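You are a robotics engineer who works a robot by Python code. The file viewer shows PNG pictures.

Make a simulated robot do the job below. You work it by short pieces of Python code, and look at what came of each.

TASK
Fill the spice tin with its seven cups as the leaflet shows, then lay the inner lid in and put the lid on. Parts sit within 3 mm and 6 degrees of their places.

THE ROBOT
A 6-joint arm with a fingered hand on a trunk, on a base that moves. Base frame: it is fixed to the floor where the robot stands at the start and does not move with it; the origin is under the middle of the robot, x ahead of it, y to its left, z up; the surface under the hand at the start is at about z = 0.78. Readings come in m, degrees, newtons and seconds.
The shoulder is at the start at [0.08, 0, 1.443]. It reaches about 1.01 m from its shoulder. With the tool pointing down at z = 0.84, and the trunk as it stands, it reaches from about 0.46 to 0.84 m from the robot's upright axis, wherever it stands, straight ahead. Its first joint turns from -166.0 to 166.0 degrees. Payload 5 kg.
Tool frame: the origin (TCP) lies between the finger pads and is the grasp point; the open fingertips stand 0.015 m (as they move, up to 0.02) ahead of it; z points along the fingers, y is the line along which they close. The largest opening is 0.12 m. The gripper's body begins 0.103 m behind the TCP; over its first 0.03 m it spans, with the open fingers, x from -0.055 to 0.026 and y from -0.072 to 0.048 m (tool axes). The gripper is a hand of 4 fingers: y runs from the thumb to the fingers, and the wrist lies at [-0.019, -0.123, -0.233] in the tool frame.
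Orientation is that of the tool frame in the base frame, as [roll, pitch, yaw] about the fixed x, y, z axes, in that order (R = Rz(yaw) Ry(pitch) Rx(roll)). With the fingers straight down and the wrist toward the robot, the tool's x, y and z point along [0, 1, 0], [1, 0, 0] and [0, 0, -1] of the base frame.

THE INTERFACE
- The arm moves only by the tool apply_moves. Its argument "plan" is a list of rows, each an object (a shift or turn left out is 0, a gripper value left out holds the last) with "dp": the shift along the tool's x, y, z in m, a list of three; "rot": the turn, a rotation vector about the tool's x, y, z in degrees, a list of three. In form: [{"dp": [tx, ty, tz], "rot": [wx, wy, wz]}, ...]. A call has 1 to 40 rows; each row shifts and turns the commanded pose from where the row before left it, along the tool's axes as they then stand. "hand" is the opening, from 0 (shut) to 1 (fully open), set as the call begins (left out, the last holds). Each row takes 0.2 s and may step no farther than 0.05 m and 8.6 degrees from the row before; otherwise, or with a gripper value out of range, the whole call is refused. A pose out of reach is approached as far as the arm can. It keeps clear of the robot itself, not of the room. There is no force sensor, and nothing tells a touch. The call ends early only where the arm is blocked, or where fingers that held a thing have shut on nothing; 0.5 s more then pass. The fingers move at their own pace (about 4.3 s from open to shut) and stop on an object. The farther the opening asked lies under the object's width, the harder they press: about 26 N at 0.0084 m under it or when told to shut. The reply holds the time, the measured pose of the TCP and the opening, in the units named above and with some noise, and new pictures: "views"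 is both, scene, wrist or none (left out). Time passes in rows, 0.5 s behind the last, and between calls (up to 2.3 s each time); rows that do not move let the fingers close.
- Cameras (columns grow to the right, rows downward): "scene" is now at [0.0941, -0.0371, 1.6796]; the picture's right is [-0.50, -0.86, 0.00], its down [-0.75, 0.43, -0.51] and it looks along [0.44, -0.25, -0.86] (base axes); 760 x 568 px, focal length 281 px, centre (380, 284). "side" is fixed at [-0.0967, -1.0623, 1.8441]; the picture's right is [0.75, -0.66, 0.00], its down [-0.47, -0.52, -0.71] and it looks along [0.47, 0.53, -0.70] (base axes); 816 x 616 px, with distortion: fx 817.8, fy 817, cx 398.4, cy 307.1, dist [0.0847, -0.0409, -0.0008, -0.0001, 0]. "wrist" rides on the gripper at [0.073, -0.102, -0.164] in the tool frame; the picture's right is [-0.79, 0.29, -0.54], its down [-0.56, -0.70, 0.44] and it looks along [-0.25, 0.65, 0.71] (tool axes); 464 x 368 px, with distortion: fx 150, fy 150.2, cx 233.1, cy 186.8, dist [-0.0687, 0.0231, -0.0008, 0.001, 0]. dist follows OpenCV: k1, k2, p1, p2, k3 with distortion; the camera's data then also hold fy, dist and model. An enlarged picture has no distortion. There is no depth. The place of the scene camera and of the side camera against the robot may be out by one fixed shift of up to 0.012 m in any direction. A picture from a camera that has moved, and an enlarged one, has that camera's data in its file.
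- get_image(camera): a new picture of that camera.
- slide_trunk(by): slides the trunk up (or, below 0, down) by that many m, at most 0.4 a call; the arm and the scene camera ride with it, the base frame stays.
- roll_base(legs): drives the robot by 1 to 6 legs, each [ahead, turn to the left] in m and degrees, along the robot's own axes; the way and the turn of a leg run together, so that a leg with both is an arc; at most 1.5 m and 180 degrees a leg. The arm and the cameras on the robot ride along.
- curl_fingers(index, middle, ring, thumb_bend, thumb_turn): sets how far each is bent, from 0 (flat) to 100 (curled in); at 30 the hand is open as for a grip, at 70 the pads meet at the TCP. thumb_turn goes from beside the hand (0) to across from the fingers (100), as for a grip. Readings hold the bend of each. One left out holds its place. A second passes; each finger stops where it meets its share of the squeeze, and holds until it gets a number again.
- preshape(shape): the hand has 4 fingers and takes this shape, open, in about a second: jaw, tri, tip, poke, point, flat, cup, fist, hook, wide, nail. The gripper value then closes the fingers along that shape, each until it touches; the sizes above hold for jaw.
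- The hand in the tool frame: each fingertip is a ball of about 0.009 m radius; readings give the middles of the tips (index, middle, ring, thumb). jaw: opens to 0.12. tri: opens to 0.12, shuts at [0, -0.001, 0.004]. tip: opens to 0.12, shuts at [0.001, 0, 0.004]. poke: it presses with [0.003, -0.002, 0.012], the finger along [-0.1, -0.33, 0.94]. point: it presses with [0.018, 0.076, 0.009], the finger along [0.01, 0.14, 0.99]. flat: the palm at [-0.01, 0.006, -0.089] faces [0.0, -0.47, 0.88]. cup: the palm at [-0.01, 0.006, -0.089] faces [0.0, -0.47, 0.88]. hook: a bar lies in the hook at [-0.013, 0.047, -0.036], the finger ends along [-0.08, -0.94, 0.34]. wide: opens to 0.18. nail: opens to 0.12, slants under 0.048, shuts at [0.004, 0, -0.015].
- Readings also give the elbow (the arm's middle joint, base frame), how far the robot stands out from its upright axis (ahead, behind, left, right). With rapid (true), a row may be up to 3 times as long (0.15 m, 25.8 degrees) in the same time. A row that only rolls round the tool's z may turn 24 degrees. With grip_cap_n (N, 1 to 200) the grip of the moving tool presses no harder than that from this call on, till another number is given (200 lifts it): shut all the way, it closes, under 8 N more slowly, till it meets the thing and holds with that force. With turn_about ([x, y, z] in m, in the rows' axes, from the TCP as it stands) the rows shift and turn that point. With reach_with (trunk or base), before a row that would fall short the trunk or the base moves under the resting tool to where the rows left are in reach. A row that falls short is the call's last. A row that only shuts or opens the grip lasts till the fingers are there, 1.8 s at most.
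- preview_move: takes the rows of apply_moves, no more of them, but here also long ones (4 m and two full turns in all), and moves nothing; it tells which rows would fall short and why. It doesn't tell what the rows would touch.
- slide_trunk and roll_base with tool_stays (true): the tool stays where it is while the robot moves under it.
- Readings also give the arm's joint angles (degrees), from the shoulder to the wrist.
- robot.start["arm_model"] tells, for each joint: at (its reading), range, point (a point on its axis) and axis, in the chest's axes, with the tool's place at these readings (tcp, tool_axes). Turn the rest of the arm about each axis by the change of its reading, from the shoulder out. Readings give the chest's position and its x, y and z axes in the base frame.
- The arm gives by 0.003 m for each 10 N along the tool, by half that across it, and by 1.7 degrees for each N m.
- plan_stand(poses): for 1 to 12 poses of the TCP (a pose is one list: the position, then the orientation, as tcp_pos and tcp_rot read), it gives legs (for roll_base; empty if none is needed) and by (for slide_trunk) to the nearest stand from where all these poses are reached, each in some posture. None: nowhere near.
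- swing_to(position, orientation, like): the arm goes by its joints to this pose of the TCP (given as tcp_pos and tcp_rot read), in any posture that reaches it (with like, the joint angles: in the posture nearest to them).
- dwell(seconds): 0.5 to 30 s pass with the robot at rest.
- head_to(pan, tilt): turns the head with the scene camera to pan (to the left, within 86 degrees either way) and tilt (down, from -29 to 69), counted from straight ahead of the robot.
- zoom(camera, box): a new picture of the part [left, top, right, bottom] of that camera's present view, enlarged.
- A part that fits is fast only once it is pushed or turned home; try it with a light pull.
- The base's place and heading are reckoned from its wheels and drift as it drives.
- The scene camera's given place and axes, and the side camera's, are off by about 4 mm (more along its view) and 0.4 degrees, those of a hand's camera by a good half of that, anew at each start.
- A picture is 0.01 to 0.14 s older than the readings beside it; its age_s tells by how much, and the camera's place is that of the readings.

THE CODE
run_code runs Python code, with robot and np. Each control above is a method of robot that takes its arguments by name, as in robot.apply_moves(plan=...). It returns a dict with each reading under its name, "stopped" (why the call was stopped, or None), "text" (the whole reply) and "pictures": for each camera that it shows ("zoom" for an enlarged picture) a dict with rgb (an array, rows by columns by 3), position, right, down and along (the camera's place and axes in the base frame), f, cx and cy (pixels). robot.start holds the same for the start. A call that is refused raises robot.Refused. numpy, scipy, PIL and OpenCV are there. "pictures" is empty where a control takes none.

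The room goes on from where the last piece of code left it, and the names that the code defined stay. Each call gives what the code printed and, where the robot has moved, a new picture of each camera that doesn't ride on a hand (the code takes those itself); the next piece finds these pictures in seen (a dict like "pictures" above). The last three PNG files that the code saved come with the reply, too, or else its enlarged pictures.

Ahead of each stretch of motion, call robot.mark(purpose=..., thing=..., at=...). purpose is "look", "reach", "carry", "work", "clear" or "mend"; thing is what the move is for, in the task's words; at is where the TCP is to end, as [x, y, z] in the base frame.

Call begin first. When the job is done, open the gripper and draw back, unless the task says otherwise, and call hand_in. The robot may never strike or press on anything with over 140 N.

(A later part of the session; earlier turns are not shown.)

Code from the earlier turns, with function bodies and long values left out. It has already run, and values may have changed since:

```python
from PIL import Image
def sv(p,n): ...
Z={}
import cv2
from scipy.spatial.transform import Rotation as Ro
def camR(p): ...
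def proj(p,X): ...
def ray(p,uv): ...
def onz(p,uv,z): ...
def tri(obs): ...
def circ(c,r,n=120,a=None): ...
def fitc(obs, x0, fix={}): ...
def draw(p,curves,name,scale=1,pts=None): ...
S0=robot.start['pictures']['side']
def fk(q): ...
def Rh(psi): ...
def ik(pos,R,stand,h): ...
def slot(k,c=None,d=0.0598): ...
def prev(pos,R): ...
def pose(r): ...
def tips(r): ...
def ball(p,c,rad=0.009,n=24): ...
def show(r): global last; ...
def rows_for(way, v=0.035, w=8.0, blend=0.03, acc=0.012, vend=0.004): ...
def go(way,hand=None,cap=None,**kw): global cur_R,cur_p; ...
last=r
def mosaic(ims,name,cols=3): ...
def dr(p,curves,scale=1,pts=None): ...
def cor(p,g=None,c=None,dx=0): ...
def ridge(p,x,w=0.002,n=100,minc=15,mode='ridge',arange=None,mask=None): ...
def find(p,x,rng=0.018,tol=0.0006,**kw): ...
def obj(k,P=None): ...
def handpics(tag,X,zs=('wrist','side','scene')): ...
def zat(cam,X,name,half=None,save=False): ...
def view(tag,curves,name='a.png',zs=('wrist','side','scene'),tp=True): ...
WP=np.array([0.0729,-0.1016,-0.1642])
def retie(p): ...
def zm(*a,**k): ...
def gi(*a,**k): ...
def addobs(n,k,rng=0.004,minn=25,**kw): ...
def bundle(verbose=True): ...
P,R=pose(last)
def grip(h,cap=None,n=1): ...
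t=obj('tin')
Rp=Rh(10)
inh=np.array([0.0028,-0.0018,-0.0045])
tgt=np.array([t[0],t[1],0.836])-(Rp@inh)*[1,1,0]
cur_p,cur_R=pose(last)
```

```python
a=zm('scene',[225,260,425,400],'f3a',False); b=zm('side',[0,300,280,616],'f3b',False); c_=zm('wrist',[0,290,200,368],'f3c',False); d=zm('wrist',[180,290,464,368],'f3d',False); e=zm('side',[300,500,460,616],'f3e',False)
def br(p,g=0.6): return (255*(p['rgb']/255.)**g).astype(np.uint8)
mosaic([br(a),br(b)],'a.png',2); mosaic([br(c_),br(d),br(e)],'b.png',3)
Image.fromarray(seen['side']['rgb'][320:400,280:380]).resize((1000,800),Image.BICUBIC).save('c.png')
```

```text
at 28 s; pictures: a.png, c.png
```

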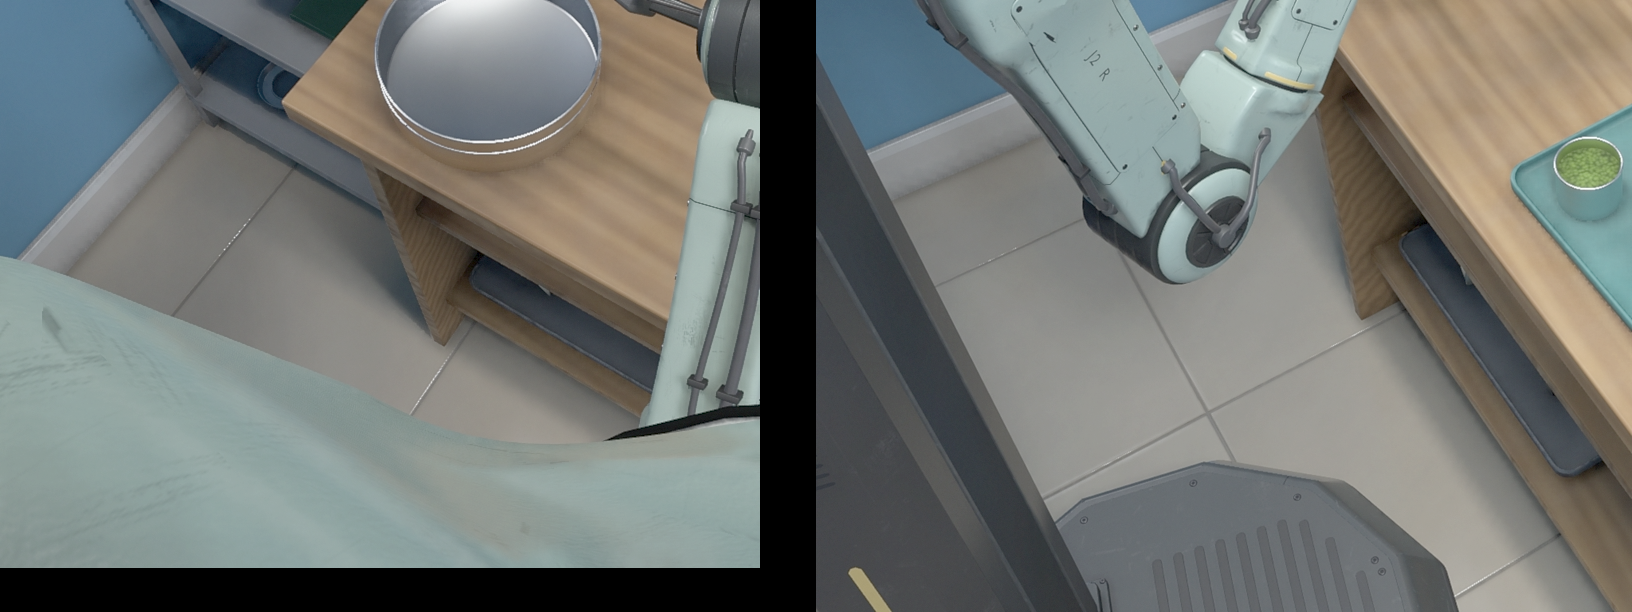

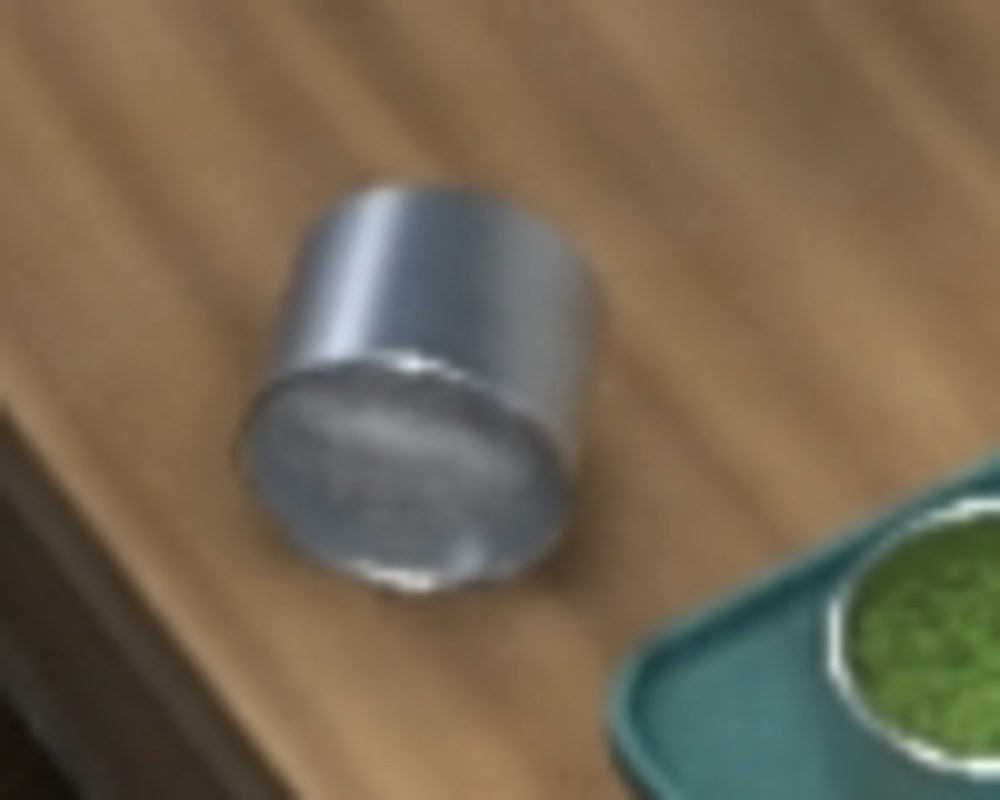

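View /workdir/runs/start0/b.png

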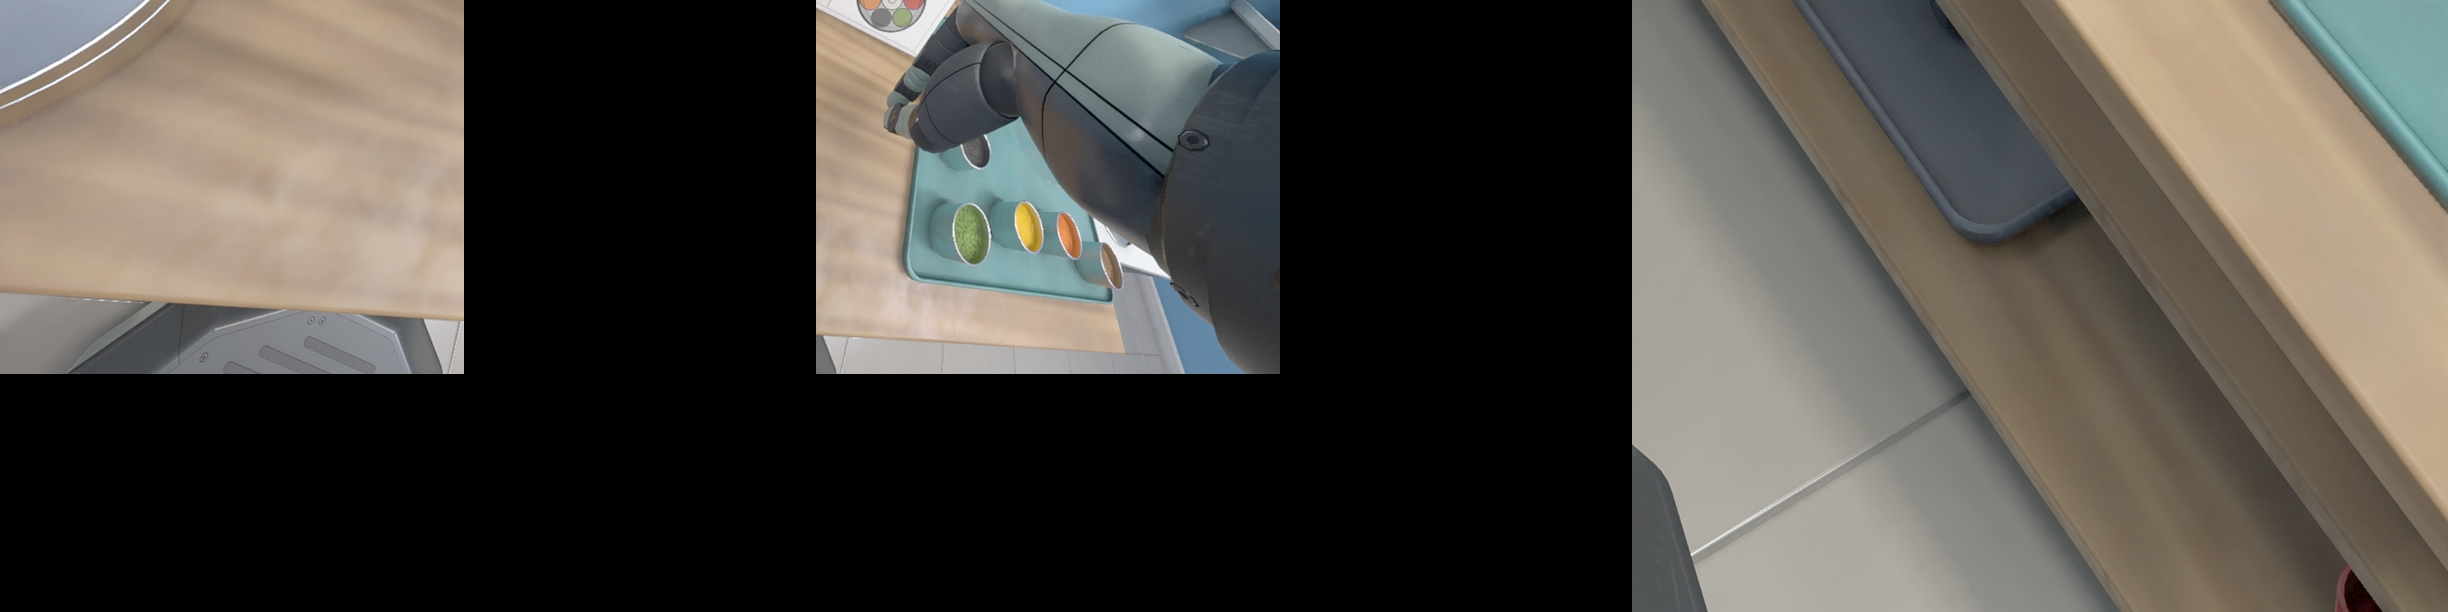

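```python
print(onz(cor(Z['f2_side']),[(322,358),(320.5,367),(324,349)],0.811))
gx,gy=np.meshgrid(np.linspace(1.2,-0.8,700),np.linspace(1.0,-1.0,700),indexing='ij'); G=np.c_[gx.ravel(),gy.ravel(),np.zeros(gx.size)+0.01]
def top(p):
    uv=proj(p,G); c=(G-p['position'])@camR(p).T; uv[(c[:,2]<0.05)|(np.hypot(c[:,0],c[:,1])>2.3*c[:,2])]=-100
    if p['cam']=='side': uv[np.hypot(c[:,0],c[:,1])>0.8*c[:,2]]=-100
    uv=uv.reshape(700,700,2).astype(np.float32); im=cv2.remap(br(p),uv[...,0],uv[...,1],cv2.INTER_LINEAR)
    for v in range(0,700,70): im[v,:]=(255,255,0); im[:,v]=(255,255,0)
    return im
mosaic([top(cor(Z[n])) for n in['f2_side','f2_scene','f1_w']],'top.png',3)
```

```text
[[ 0.4364 -0.2781  0.811 ]
 [ 0.4223 -0.2928  0.811 ]
 [ 0.4515 -0.2637  0.811 ]]
at 28 s; pictures: none, as the robot has not moved
```

View /workdir/runs/start0/top.png

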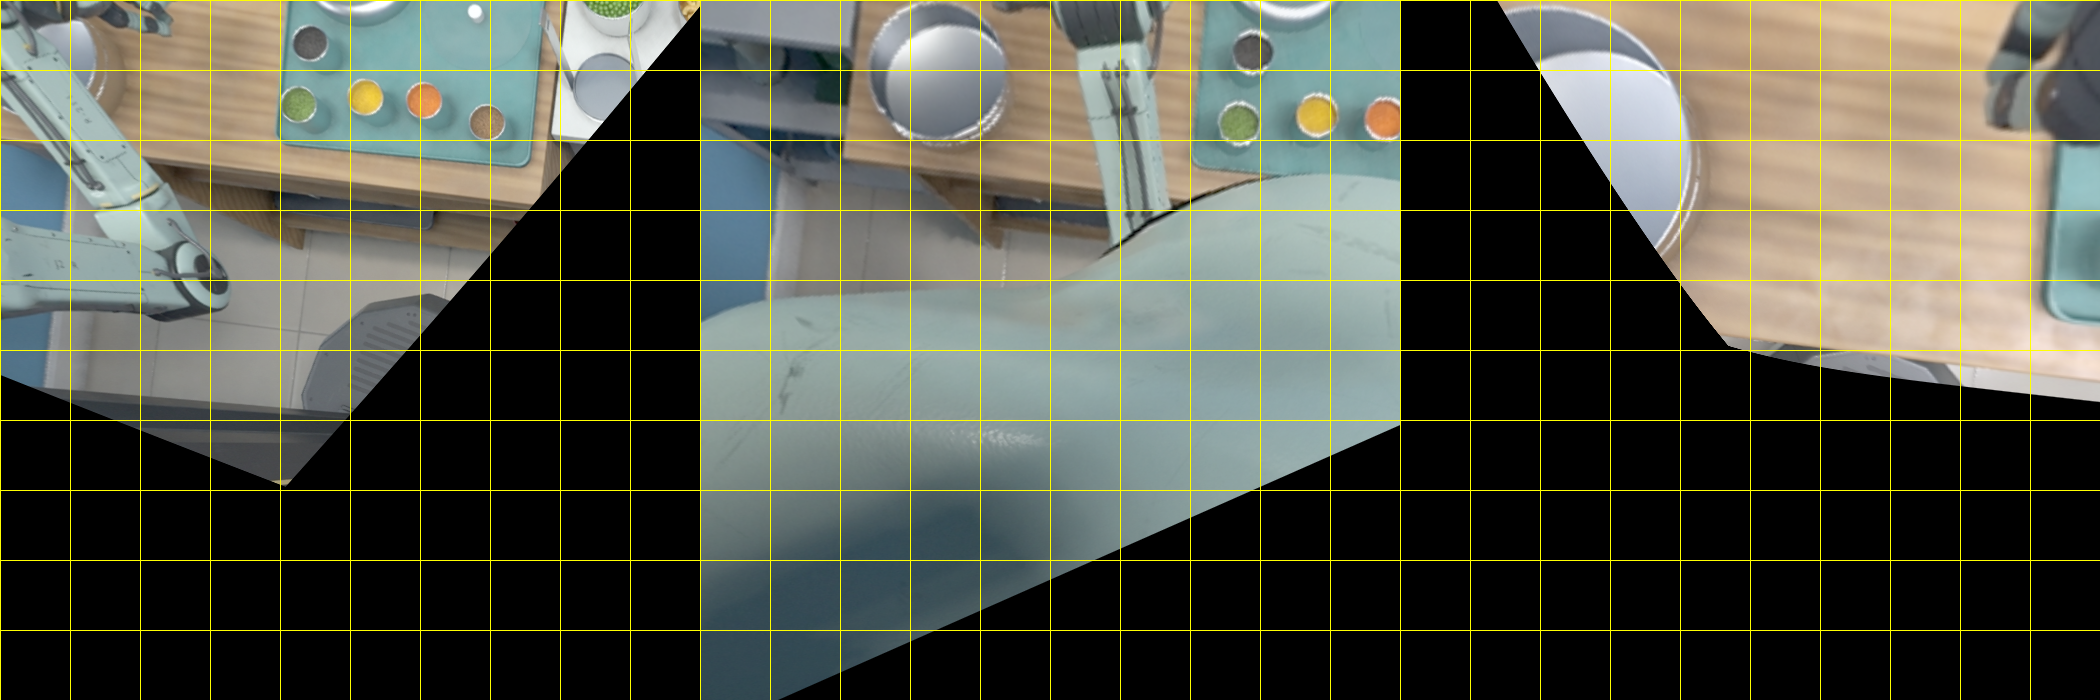

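```python
for k in ['black','green']:
    p=zat('side',circ(obj(k),0.04),'chk'); x,uv=find(cor(p),obj(k),rng=0.006); print(k,(x-obj(k))*1000,len(uv))
robot.mark(purpose='mend',thing='white cup',at=[0.2,0.2,0.92])
go([([0.45,0.0,0.93],Rh(35)),([0.2,0.2,0.92],Rh(85))],hand=0.8,v=0.045,blend=0.12)
gi('wrist','f4_w');
```

```text
black [0.0718 0.0029 0.     0.0373] 100
green [-0.0352  0.0051  0.     -0.0439] 100
18 rows
{'stopped': None, 't': 31.8, 'tcp_pos': [0.2001, 0.2008, 0.9169], 'tcp_rot': [-179.9, 0.2, 175.1], 'grip_width': 0.0979, 'bend': [37.0, 93.0, 95.0, 38.0, 99.0], 'fingertips': [[0.0, 0.0574, 0.005], [-0.012, -0.0052, -0.0569], [-0.0327, -0.007, -0.0646], [0.0, -0.0581, 0.0037]], 'joint angles': [-95.2, 12.1, 0.0, 121.8, 6.5, -97.5, -8.2]}
  cmd [0.2  0.2  0.92] err mm [ 0.1  0.8 -3.1]
at 32 s; pictures: scene, side, f4_w.png
```

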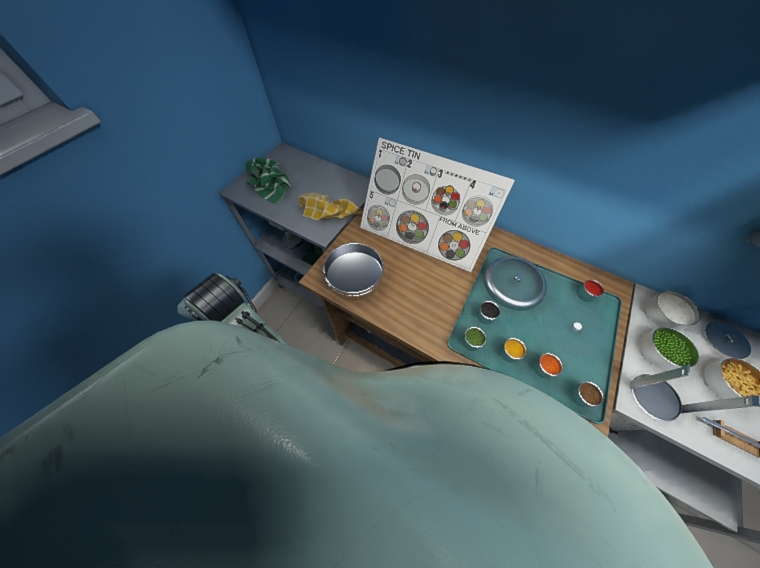

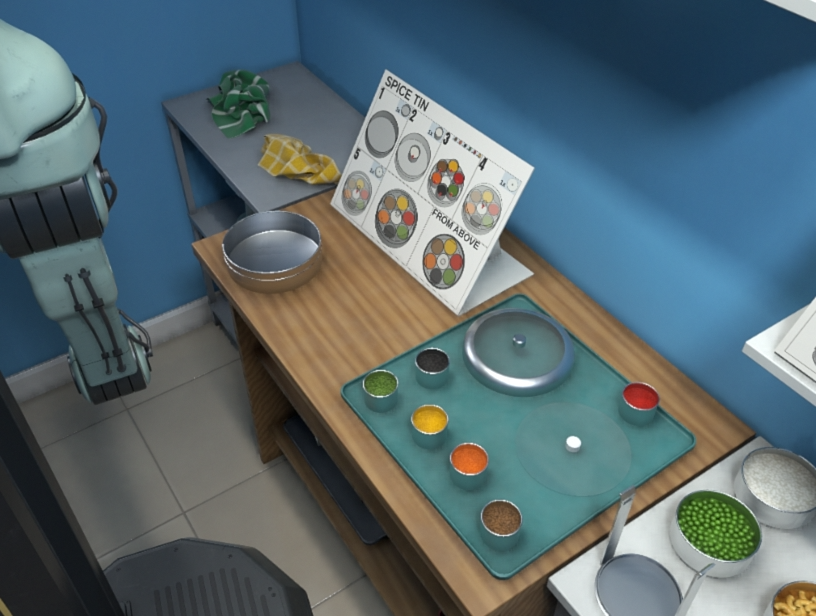

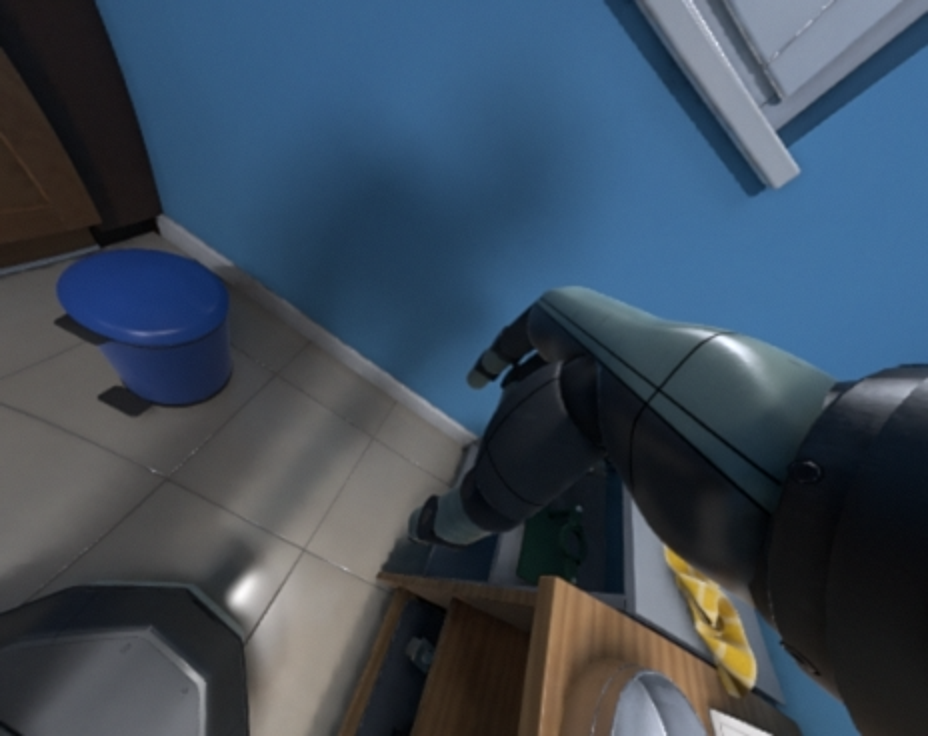

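```python
a=zm('wrist',[160,285,270,368],'f5a',False); b=zm('wrist',[0,100,160,228],'f5b',False); c_=zm('wrist',[0,260,140,368],'f5c',False); d=zm('wrist',[190,200,320,310],'f5d',False)
mosaic([cv2.resize(br(p),None,fx=1.6,fy=1.6,interpolation=cv2.INTER_CUBIC) for p in(a,b,c_,d)],'a.png',2)
now=gi('side','f5s',False)
mosaic([cv2.resize(br(p)[380:616,230:470],None,fx=3,fy=3,interpolation=cv2.INTER_CUBIC) for p in(S0,now)],'b.png',2)
```

```text
at 32 s; pictures: a.png, b.png
```

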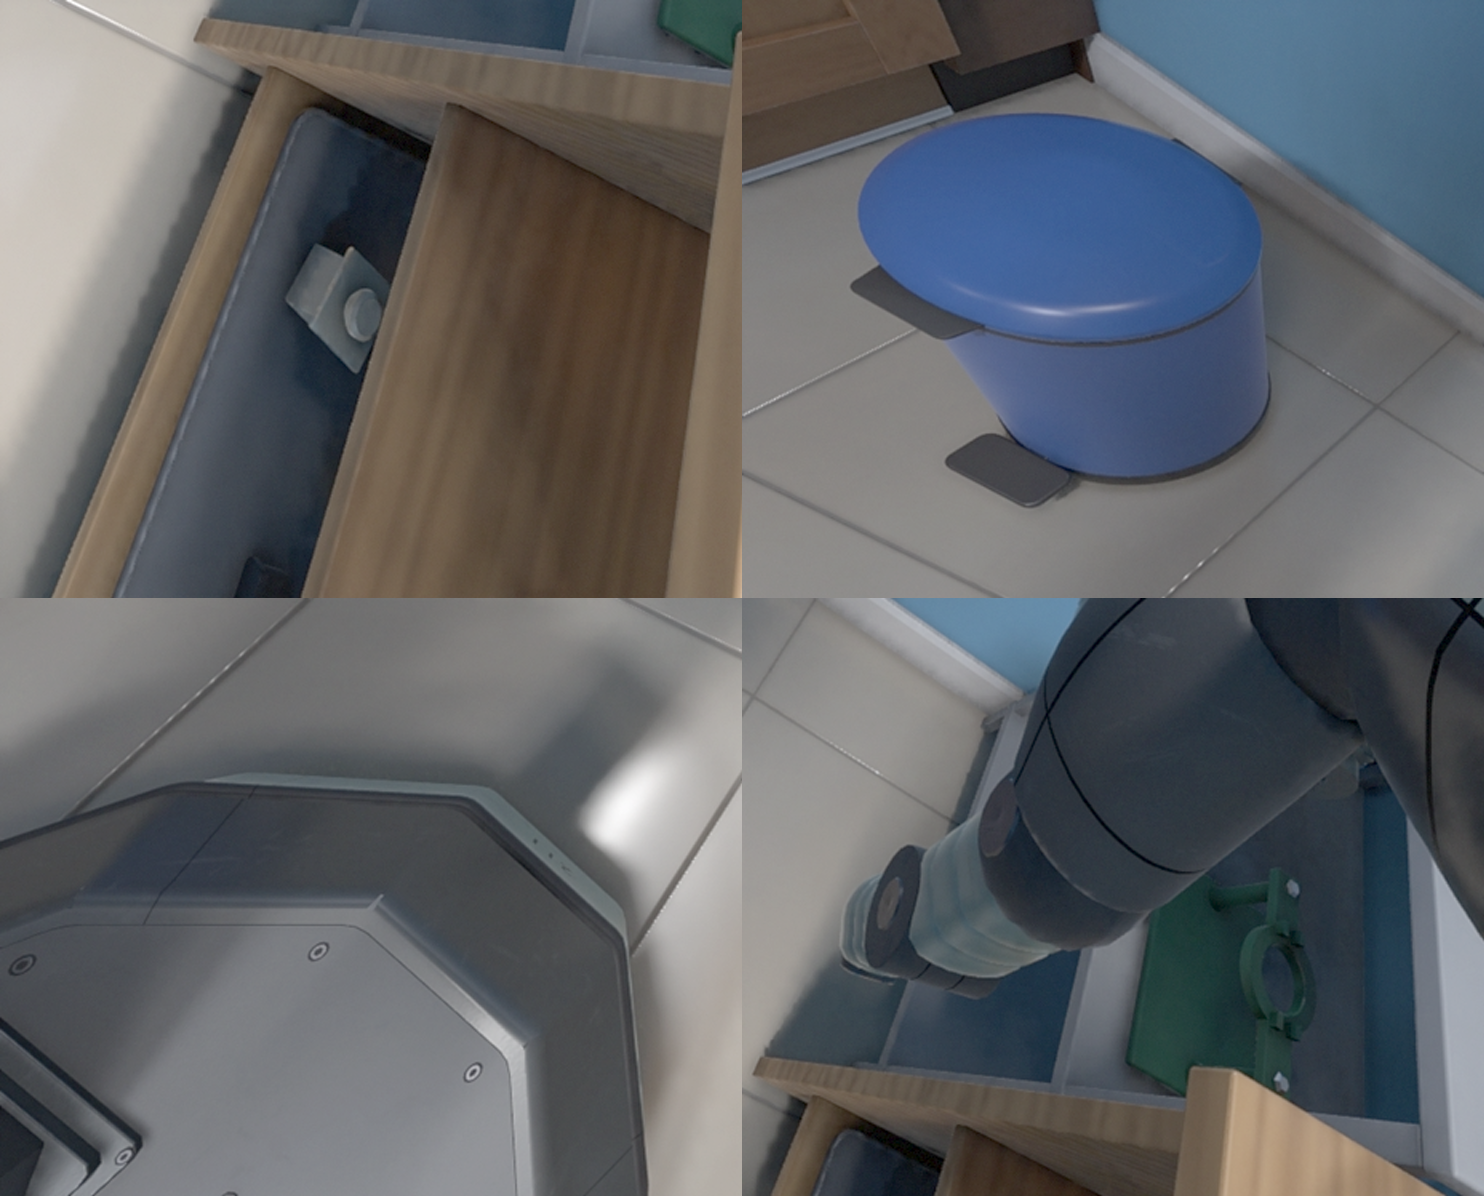

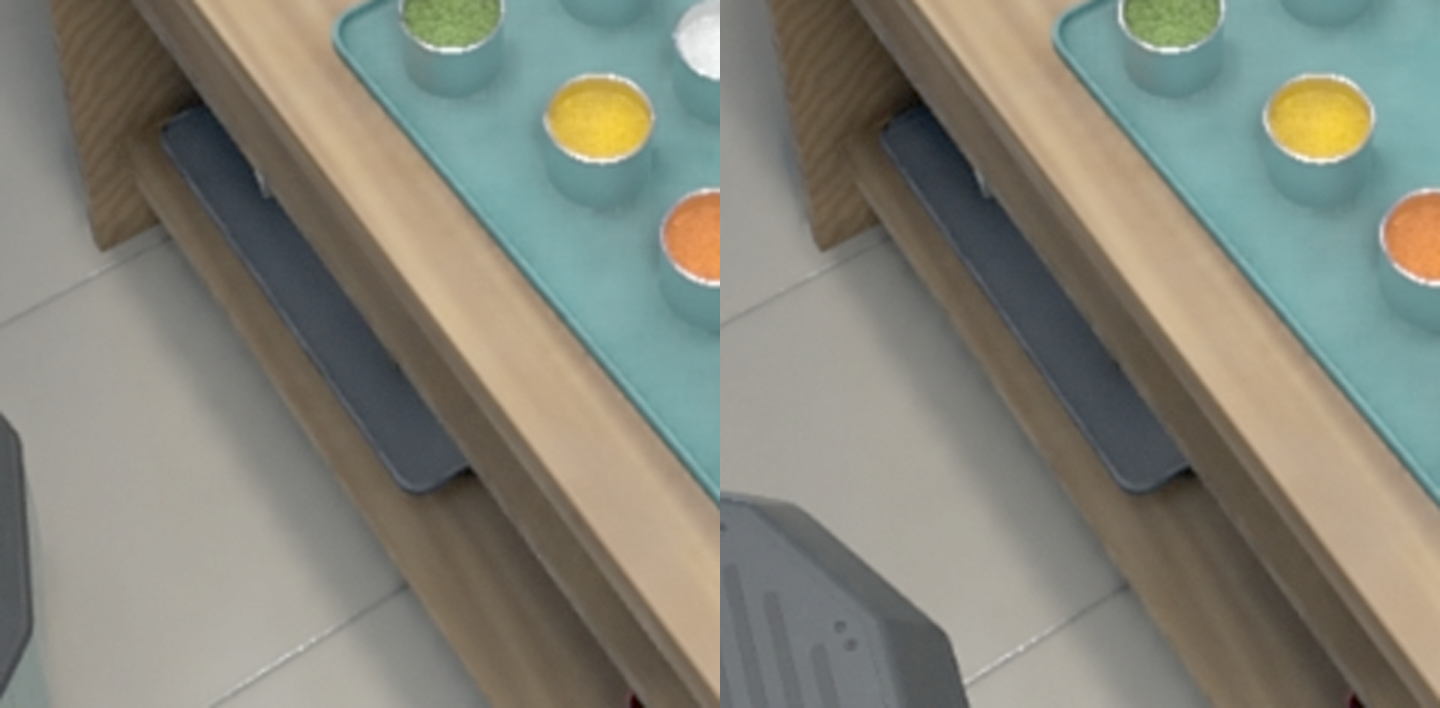

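```python
A=cor(Z['f5a']); B=cor(Z['f2_floor']); C_=cor(Z['f3a'])
print('panel foot',tri([(A,(198/1.6,41/1.6)),(B,(293,219)),(C_,(443,345))]))
print('low shelf',tri([(A,(273/1.6,67/1.6)),(B,(310,128)),(C_,(449,292))]))
print('mid shelf',tri([(A,(450/1.6,103/1.6)),(C_,(417,208))]))
print('wall',onz(cor(Z['f4_w']),[(80,113),(150,167),(232,225)],0.005))
print('base',onz(cor(Z['f4_w']),[(94,293),(122,320),(125,365),(43,293)],0.1))
for p,h in [([0.22,0.2,0.75],50),([0.26,0.1,0.55],5)]: 
    q,e,P=ik(p,Rh(h),[0.026,-0.276,-21.1],1.3332); print(q.round(0),e,P[3],P[5])
cur_p[2]-=0.002
robot.mark(purpose='mend',thing='white cup',at=[0.26,0.1,0.55])
go([([0.26,0.1,0.55],Rh(5))],v=0.045)
p=gi('wrist','f6_w',False); Image.fromarray(cv2.resize(br(p,0.7),None,fx=3,fy=3,interpolation=cv2.INTER_CUBIC)).save('a.png')
```

```text
panel foot (array([0.4887, 0.1359, 0.0111]), array([0.0037, 0.0018, 0.0029]))
low shelf (array([0.5243, 0.1319, 0.1351]), array([0.0036, 0.0011, 0.0044]))
mid shelf (array([0.521 , 0.1328, 0.4294]), array([0.0014, 0.0014]))
wall [[-0.6993  0.8832  0.005 ]
 [-0.1182  0.7796  0.005 ]
 [ 0.6818  0.6701  0.005 ]]
base [[ 0.0536  0.0142  0.1   ]
 [ 0.2133 -0.0493  0.1   ]
 [ 0.3095 -0.1686  0.1   ]
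 [-0.0959 -0.0138  0.1   ]]
[-103.    4.    0.  102.  -19.  -74.   32.] 3.5649387794640623e-13 [ 0.1095 -0.2413  0.9293] [0.1559 0.0933 0.983 ]
[-105.    4.    0.   67.  -39.  -68.   93.] 5.778899421140643e-12 [ 0.1076 -0.2375  0.9299] [0.1392 0.0698 0.783 ]
15 rows
{'stopped': None, 't': 35.1, 'tcp_pos': [0.2594, 0.0996, 0.5519], 'tcp_rot': [179.9, -0.2, 94.8], 'grip_width': 0.0979, 'bend': [37.0, 93.0, 95.0, 38.0, 99.0], 'fingertips': [[0.0, 0.0574, 0.005], [-0.012, -0.0052, -0.0569], [-0.0327, -0.007, -0.0646], [0.0, -0.0581, 0.0037]], 'joint angles': [-105.1, 3.8, 0.0, 67.4, -39.7, -68.6, 93.3]}
  cmd [0.26 0.1  0.55] err mm [-0.6 -0.4  1.9]
at 35 s; pictures: scene, side, a.png
```

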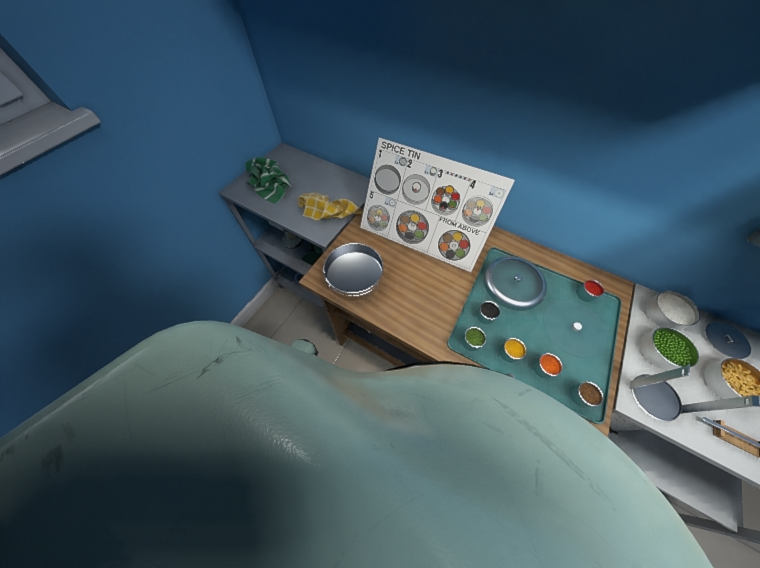

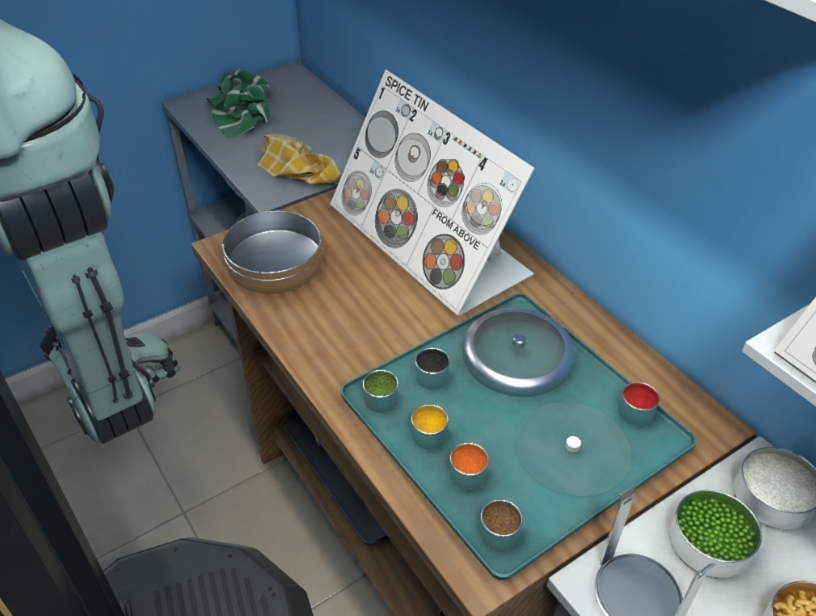

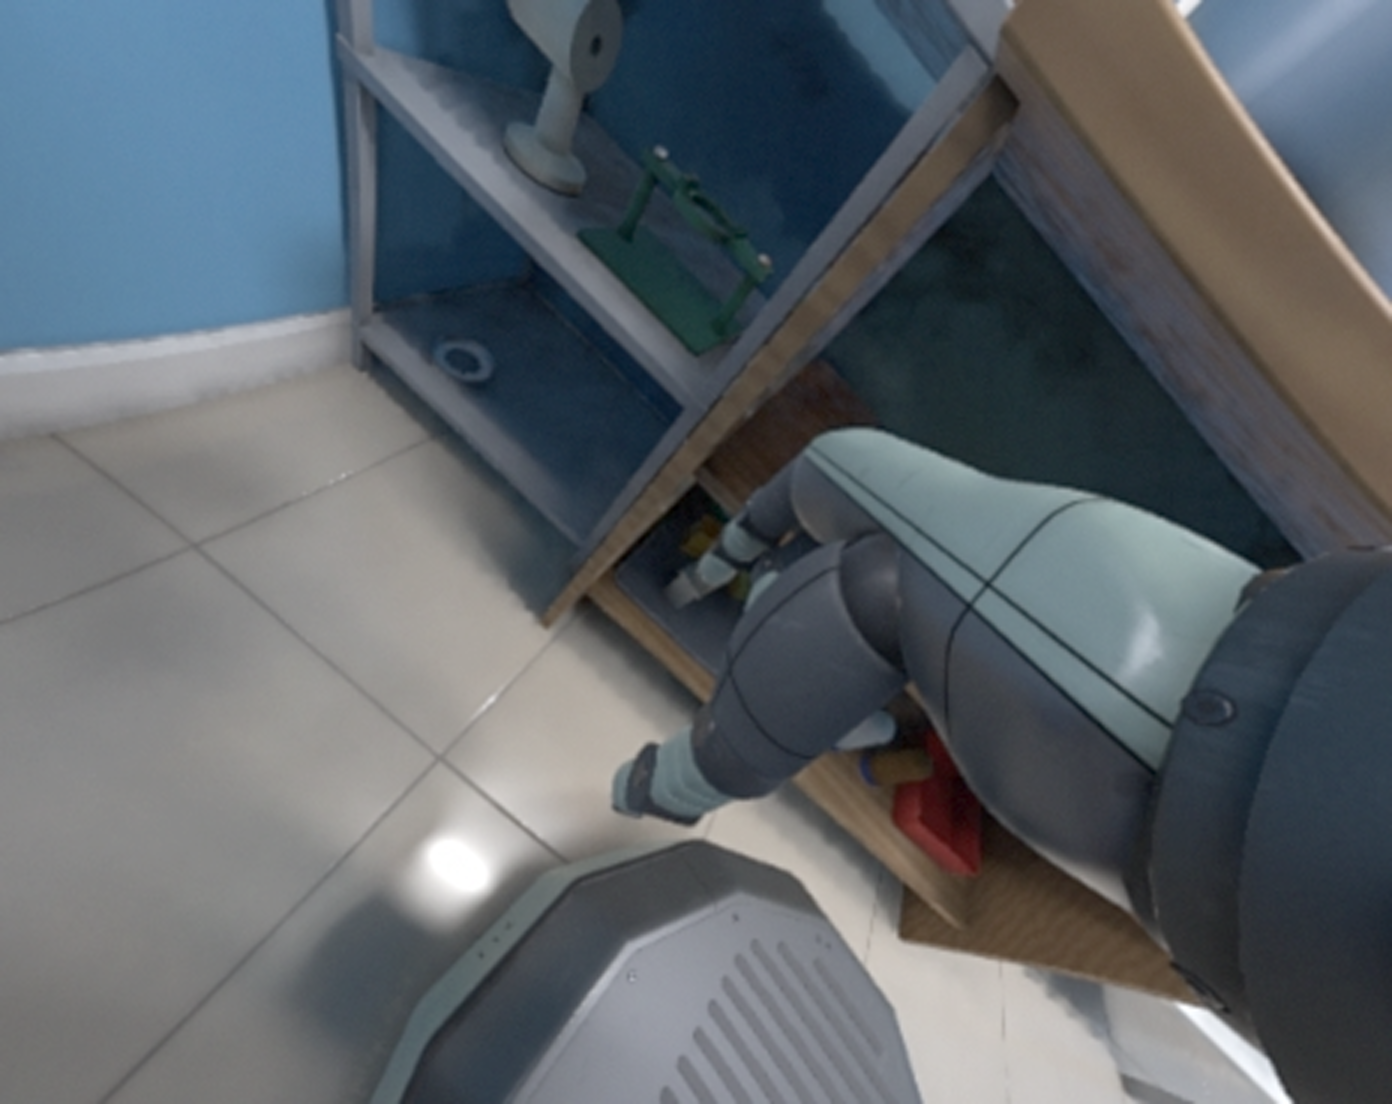

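```python
def Rhp(h,pitch=0,roll=0): # pitch>0: fingers point forward; roll about the horizontal heading axis
    d=np.array([np.cos(np.radians(h)),np.sin(np.radians(h)),0])
    return Ro.from_rotvec(d*np.radians(roll)).as_matrix()@Rh(h)@Ro.from_euler('x',-pitch,degrees=True).as_matrix()
Rl=Rhp(-20,35); print(Rl[:,2], 'cam',np.array([0.36,0.07,0.075])+Rl@WP)
q,e,P=ik([0.36,0.07,0.075],Rl,[0.026,-0.276,-21.1],1.3332-0.59); print(q.round(0),e,P[3],P[5])
cur_p[2]+=0.002
robot.mark(purpose='mend',thing='white cup',at=[0.36,0.07,0.075])
go([([0.36,0.07,0.665],Rl)],v=0.04)
def slide(by,**k):
    global cur_p
    r=robot.slide_trunk(by=by,**k)
    if not k.get('tool_stays'): cur_p=cur_p+[0,0,by]
    show(r); print(r['chest position'],r['trunk travel left (down, up)'])
    if r['stopped']: raise RuntimeError(r['stopped'])
slide(-0.4)
p=gi('wrist','f7_w',False); Image.fromarray(cv2.resize(br(p,0.7),None,fx=2,fy=2,interpolation=cv2.INTER_CUBIC)).save('a.png')
slide(-0.19)
p=gi('wrist','f8_w',False); Image.fromarray(cv2.resize(br(p,0.7),None,fx=3,fy=3,interpolation=cv2.INTER_CUBIC)).save('b.png')
```

```text
[ 0.539  -0.1962 -0.8192] cam [0.2182 0.1992 0.1512]
[-107.   14.    0.   54.  -67.  -97.  116.] 1.3103701013215778e-12 [ 0.1108 -0.1684  0.3578] [0.1331 0.1318 0.1954]
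10 rows
{'stopped': None, 't': 37.4, 'tcp_pos': [0.3617, 0.0699, 0.6653], 'tcp_rot': [145.0, -0.1, 70.2], 'grip_width': 0.0979, 'bend': [37.0, 93.0, 95.0, 38.0, 99.0], 'fingertips': [[0.0, 0.0574, 0.005], [-0.012, -0.0052, -0.0569], [-0.0327, -0.007, -0.0646], [0.0, -0.0581, 0.0037]], 'joint angles': [-106.6, 13.7, 0.0, 54.7, -67.5, -96.9, 115.4]}
  cmd [0.36  0.07  0.665] err mm [ 1.7 -0.1  0.3]
{'stopped': None, 't': 42.9, 'tcp_pos': [0.3601, 0.0682, 0.2642], 'tcp_rot': [145.0, -0.1, 70.2], 'grip_width': 0.0979, 'bend': [37.0, 93.0, 95.0, 38.0, 99.0], 'fingertips': [[0.0, 0.0574, 0.005], [-0.012, -0.0052, -0.0569], [-0.0327, -0.007, -0.0646], [0.0, -0.0581, 0.0037]], 'joint angles': [-106.6, 13.6, 0.0, 54.8, -67.5, -96.9, 115.4]}
  cmd [0.36  0.07  0.265] err mm [ 0.1 -1.8 -0.8]
[0.025, -0.2749, 0.933] [-0.212, 0.628]
{'stopped': None, 't': 44.7, 'tcp_pos': [0.3611, 0.0694, 0.1543], 'tcp_rot': [145.0, -0.1, 70.2], 'grip_width': 0.0979, 'bend': [37.0, 93.0, 95.0, 38.0, 99.0], 'fingertips': [[0.0, 0.0574, 0.005], [-0.012, -0.0052, -0.0569], [-0.0327, -0.007, -0.0646], [0.0, -0.0581, 0.0037]], 'joint angles': [-106.5, 13.6, 0.0, 55.0, -67.5, -97.0, 115.2]}
  cmd [0.36  0.07  0.075] err mm [ 1.1 -0.6 79.3]
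[0.0253, -0.2744, 0.8198] [-0.1, 0.74]
at 45 s; pictures: scene, side, a.png, b.png
```

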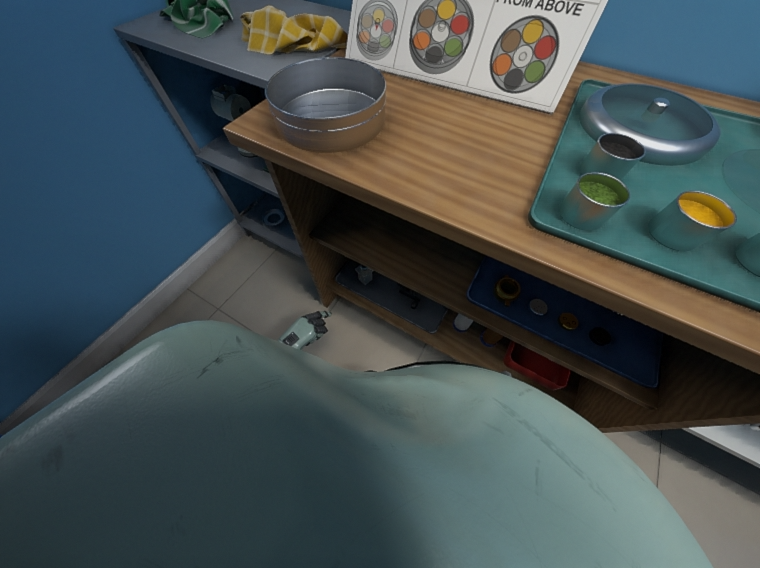

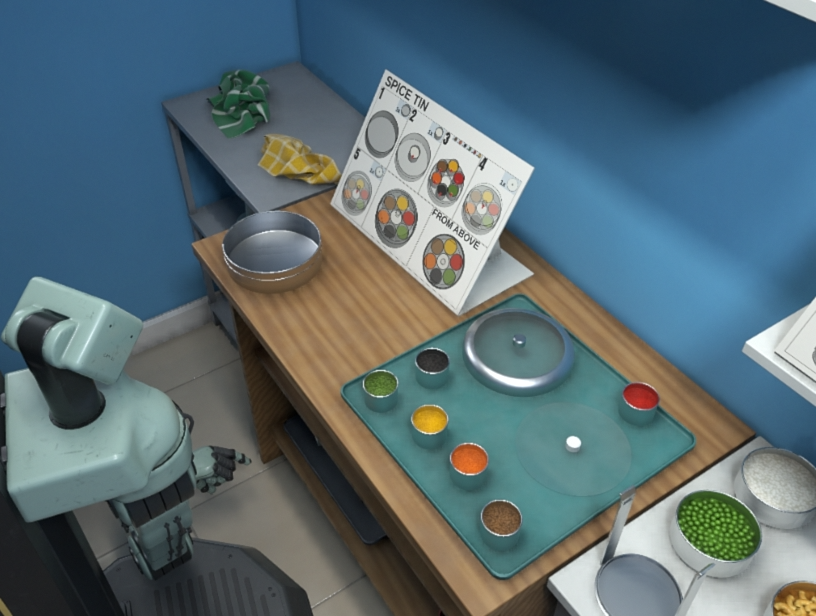

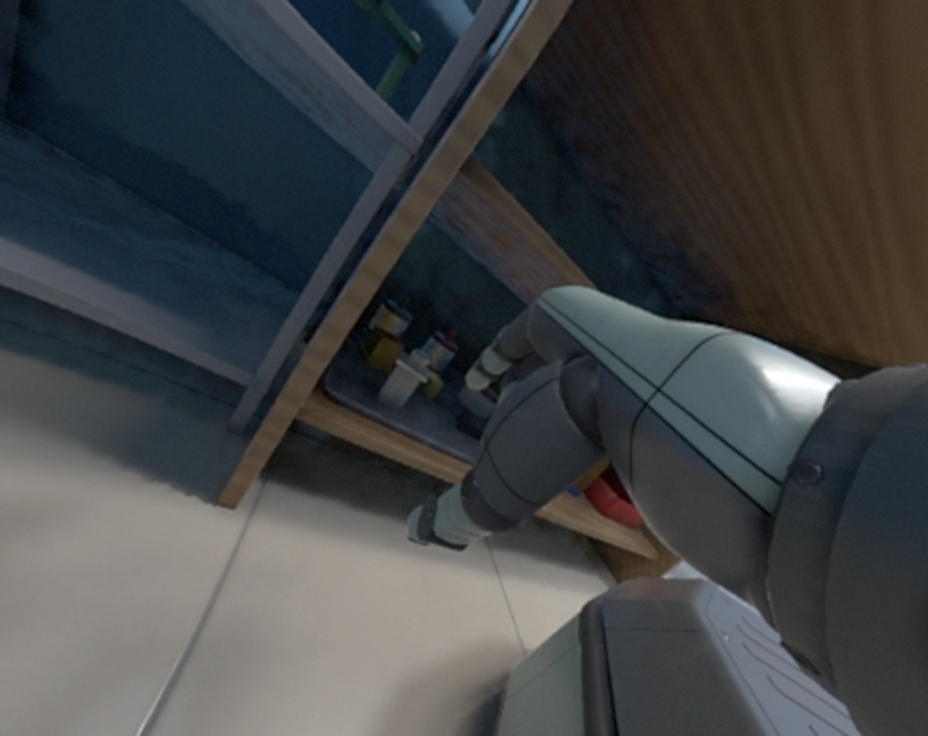

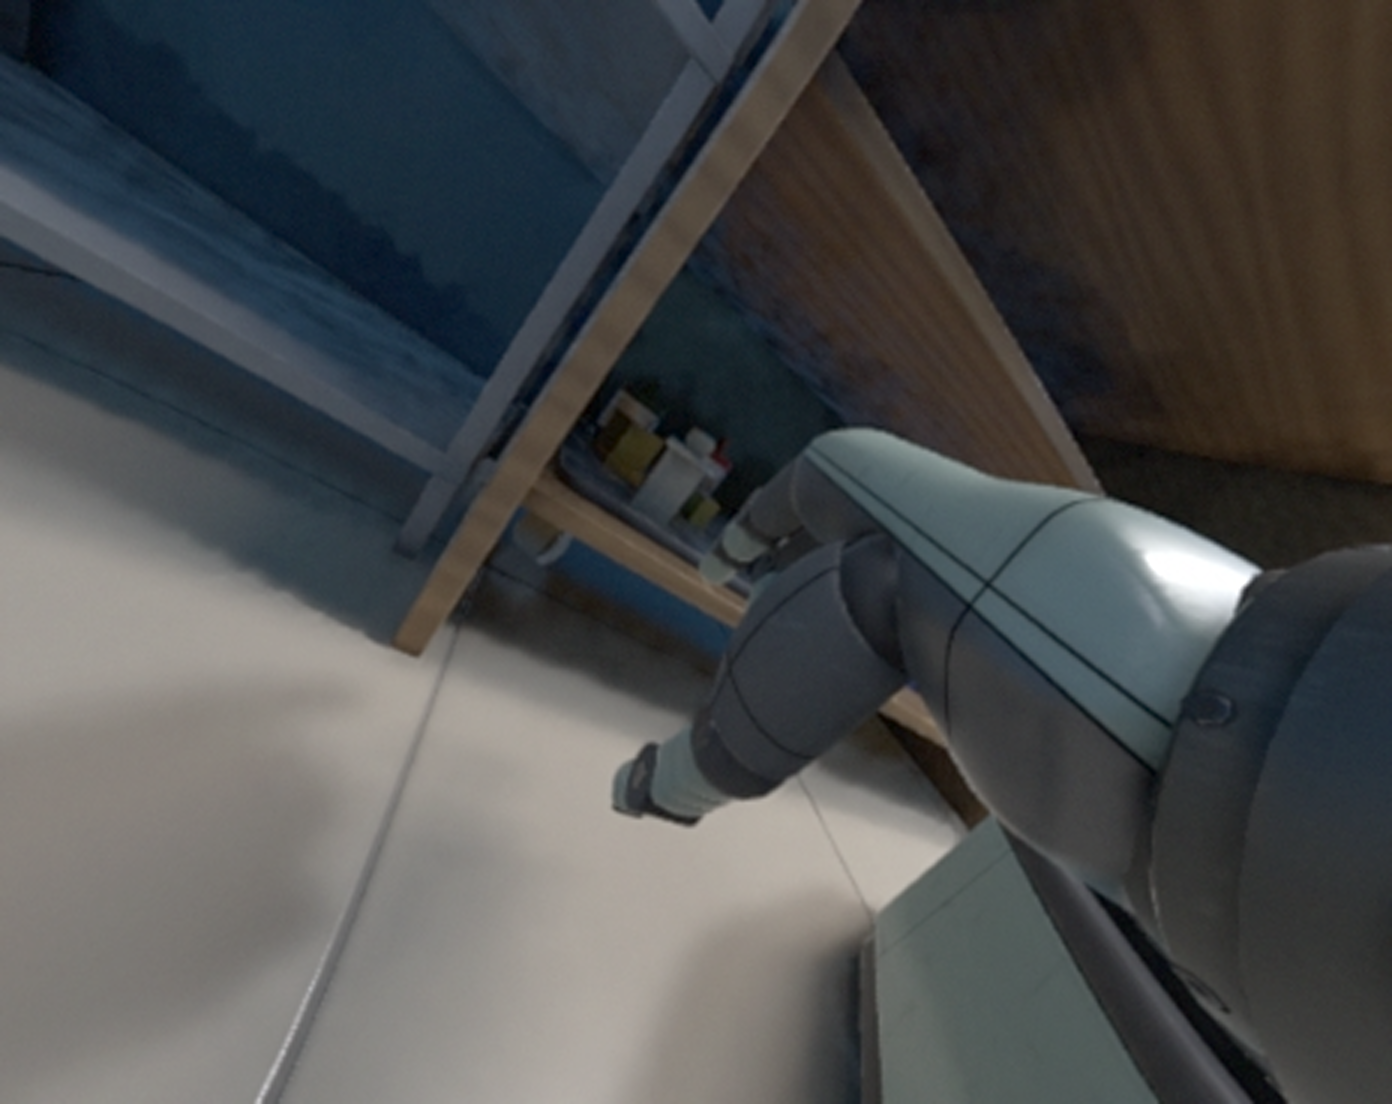

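```python
print(last['text'][-400:])
cur_p=np.array([0.36,0.07,0.1535])
a=zm('wrist',[142,150,220,212],'f9a',False); b=zm('wrist',[120,140,340,310],'f9b',False)
Image.fromarray(cv2.resize(br(a,0.7),None,fx=3,fy=3,interpolation=cv2.INTER_CUBIC)).save('a.png');Image.fromarray(cv2.resize(br(b,0.6),None,fx=3,fy=3,interpolation=cv2.INTER_CUBIC)).save('b.png')
print(onz(cor(Z['f8_w']),[(180,178)],0.03),onz(cor(Z['f8_w']),[(162,189),(200,200),(235,219),(139,218)],0.003))
```

```text
proached as far as the arm can: row 1 (row 1: the arm would meet the robot's body; short by 0.078 m and 0.0 degrees)
trunk travel left (down, up): [-0.1, 0.74]
robot x, y, heading: [0.026, -0.2769, -21.2]
stands out: [0.296, 0.296, 0.529, 0.338]
chest position: [0.0253, -0.2744, 0.8198]
chest axes: [[0.9329, -0.3601, 0.0], [0.3601, 0.9329, -0.0001], [0.0, 0.0001, 1.0]]
head pan, tilt: [44.9, 60.0]
[[0.7191 0.049  0.03  ]] [[ 0.643   0.0977  0.003 ]
 [ 0.6795 -0.0463  0.003 ]
 [ 0.6487 -0.2135  0.003 ]
 [ 0.4909  0.1399  0.003 ]]
at 45 s; pictures: a.png, b.png
```

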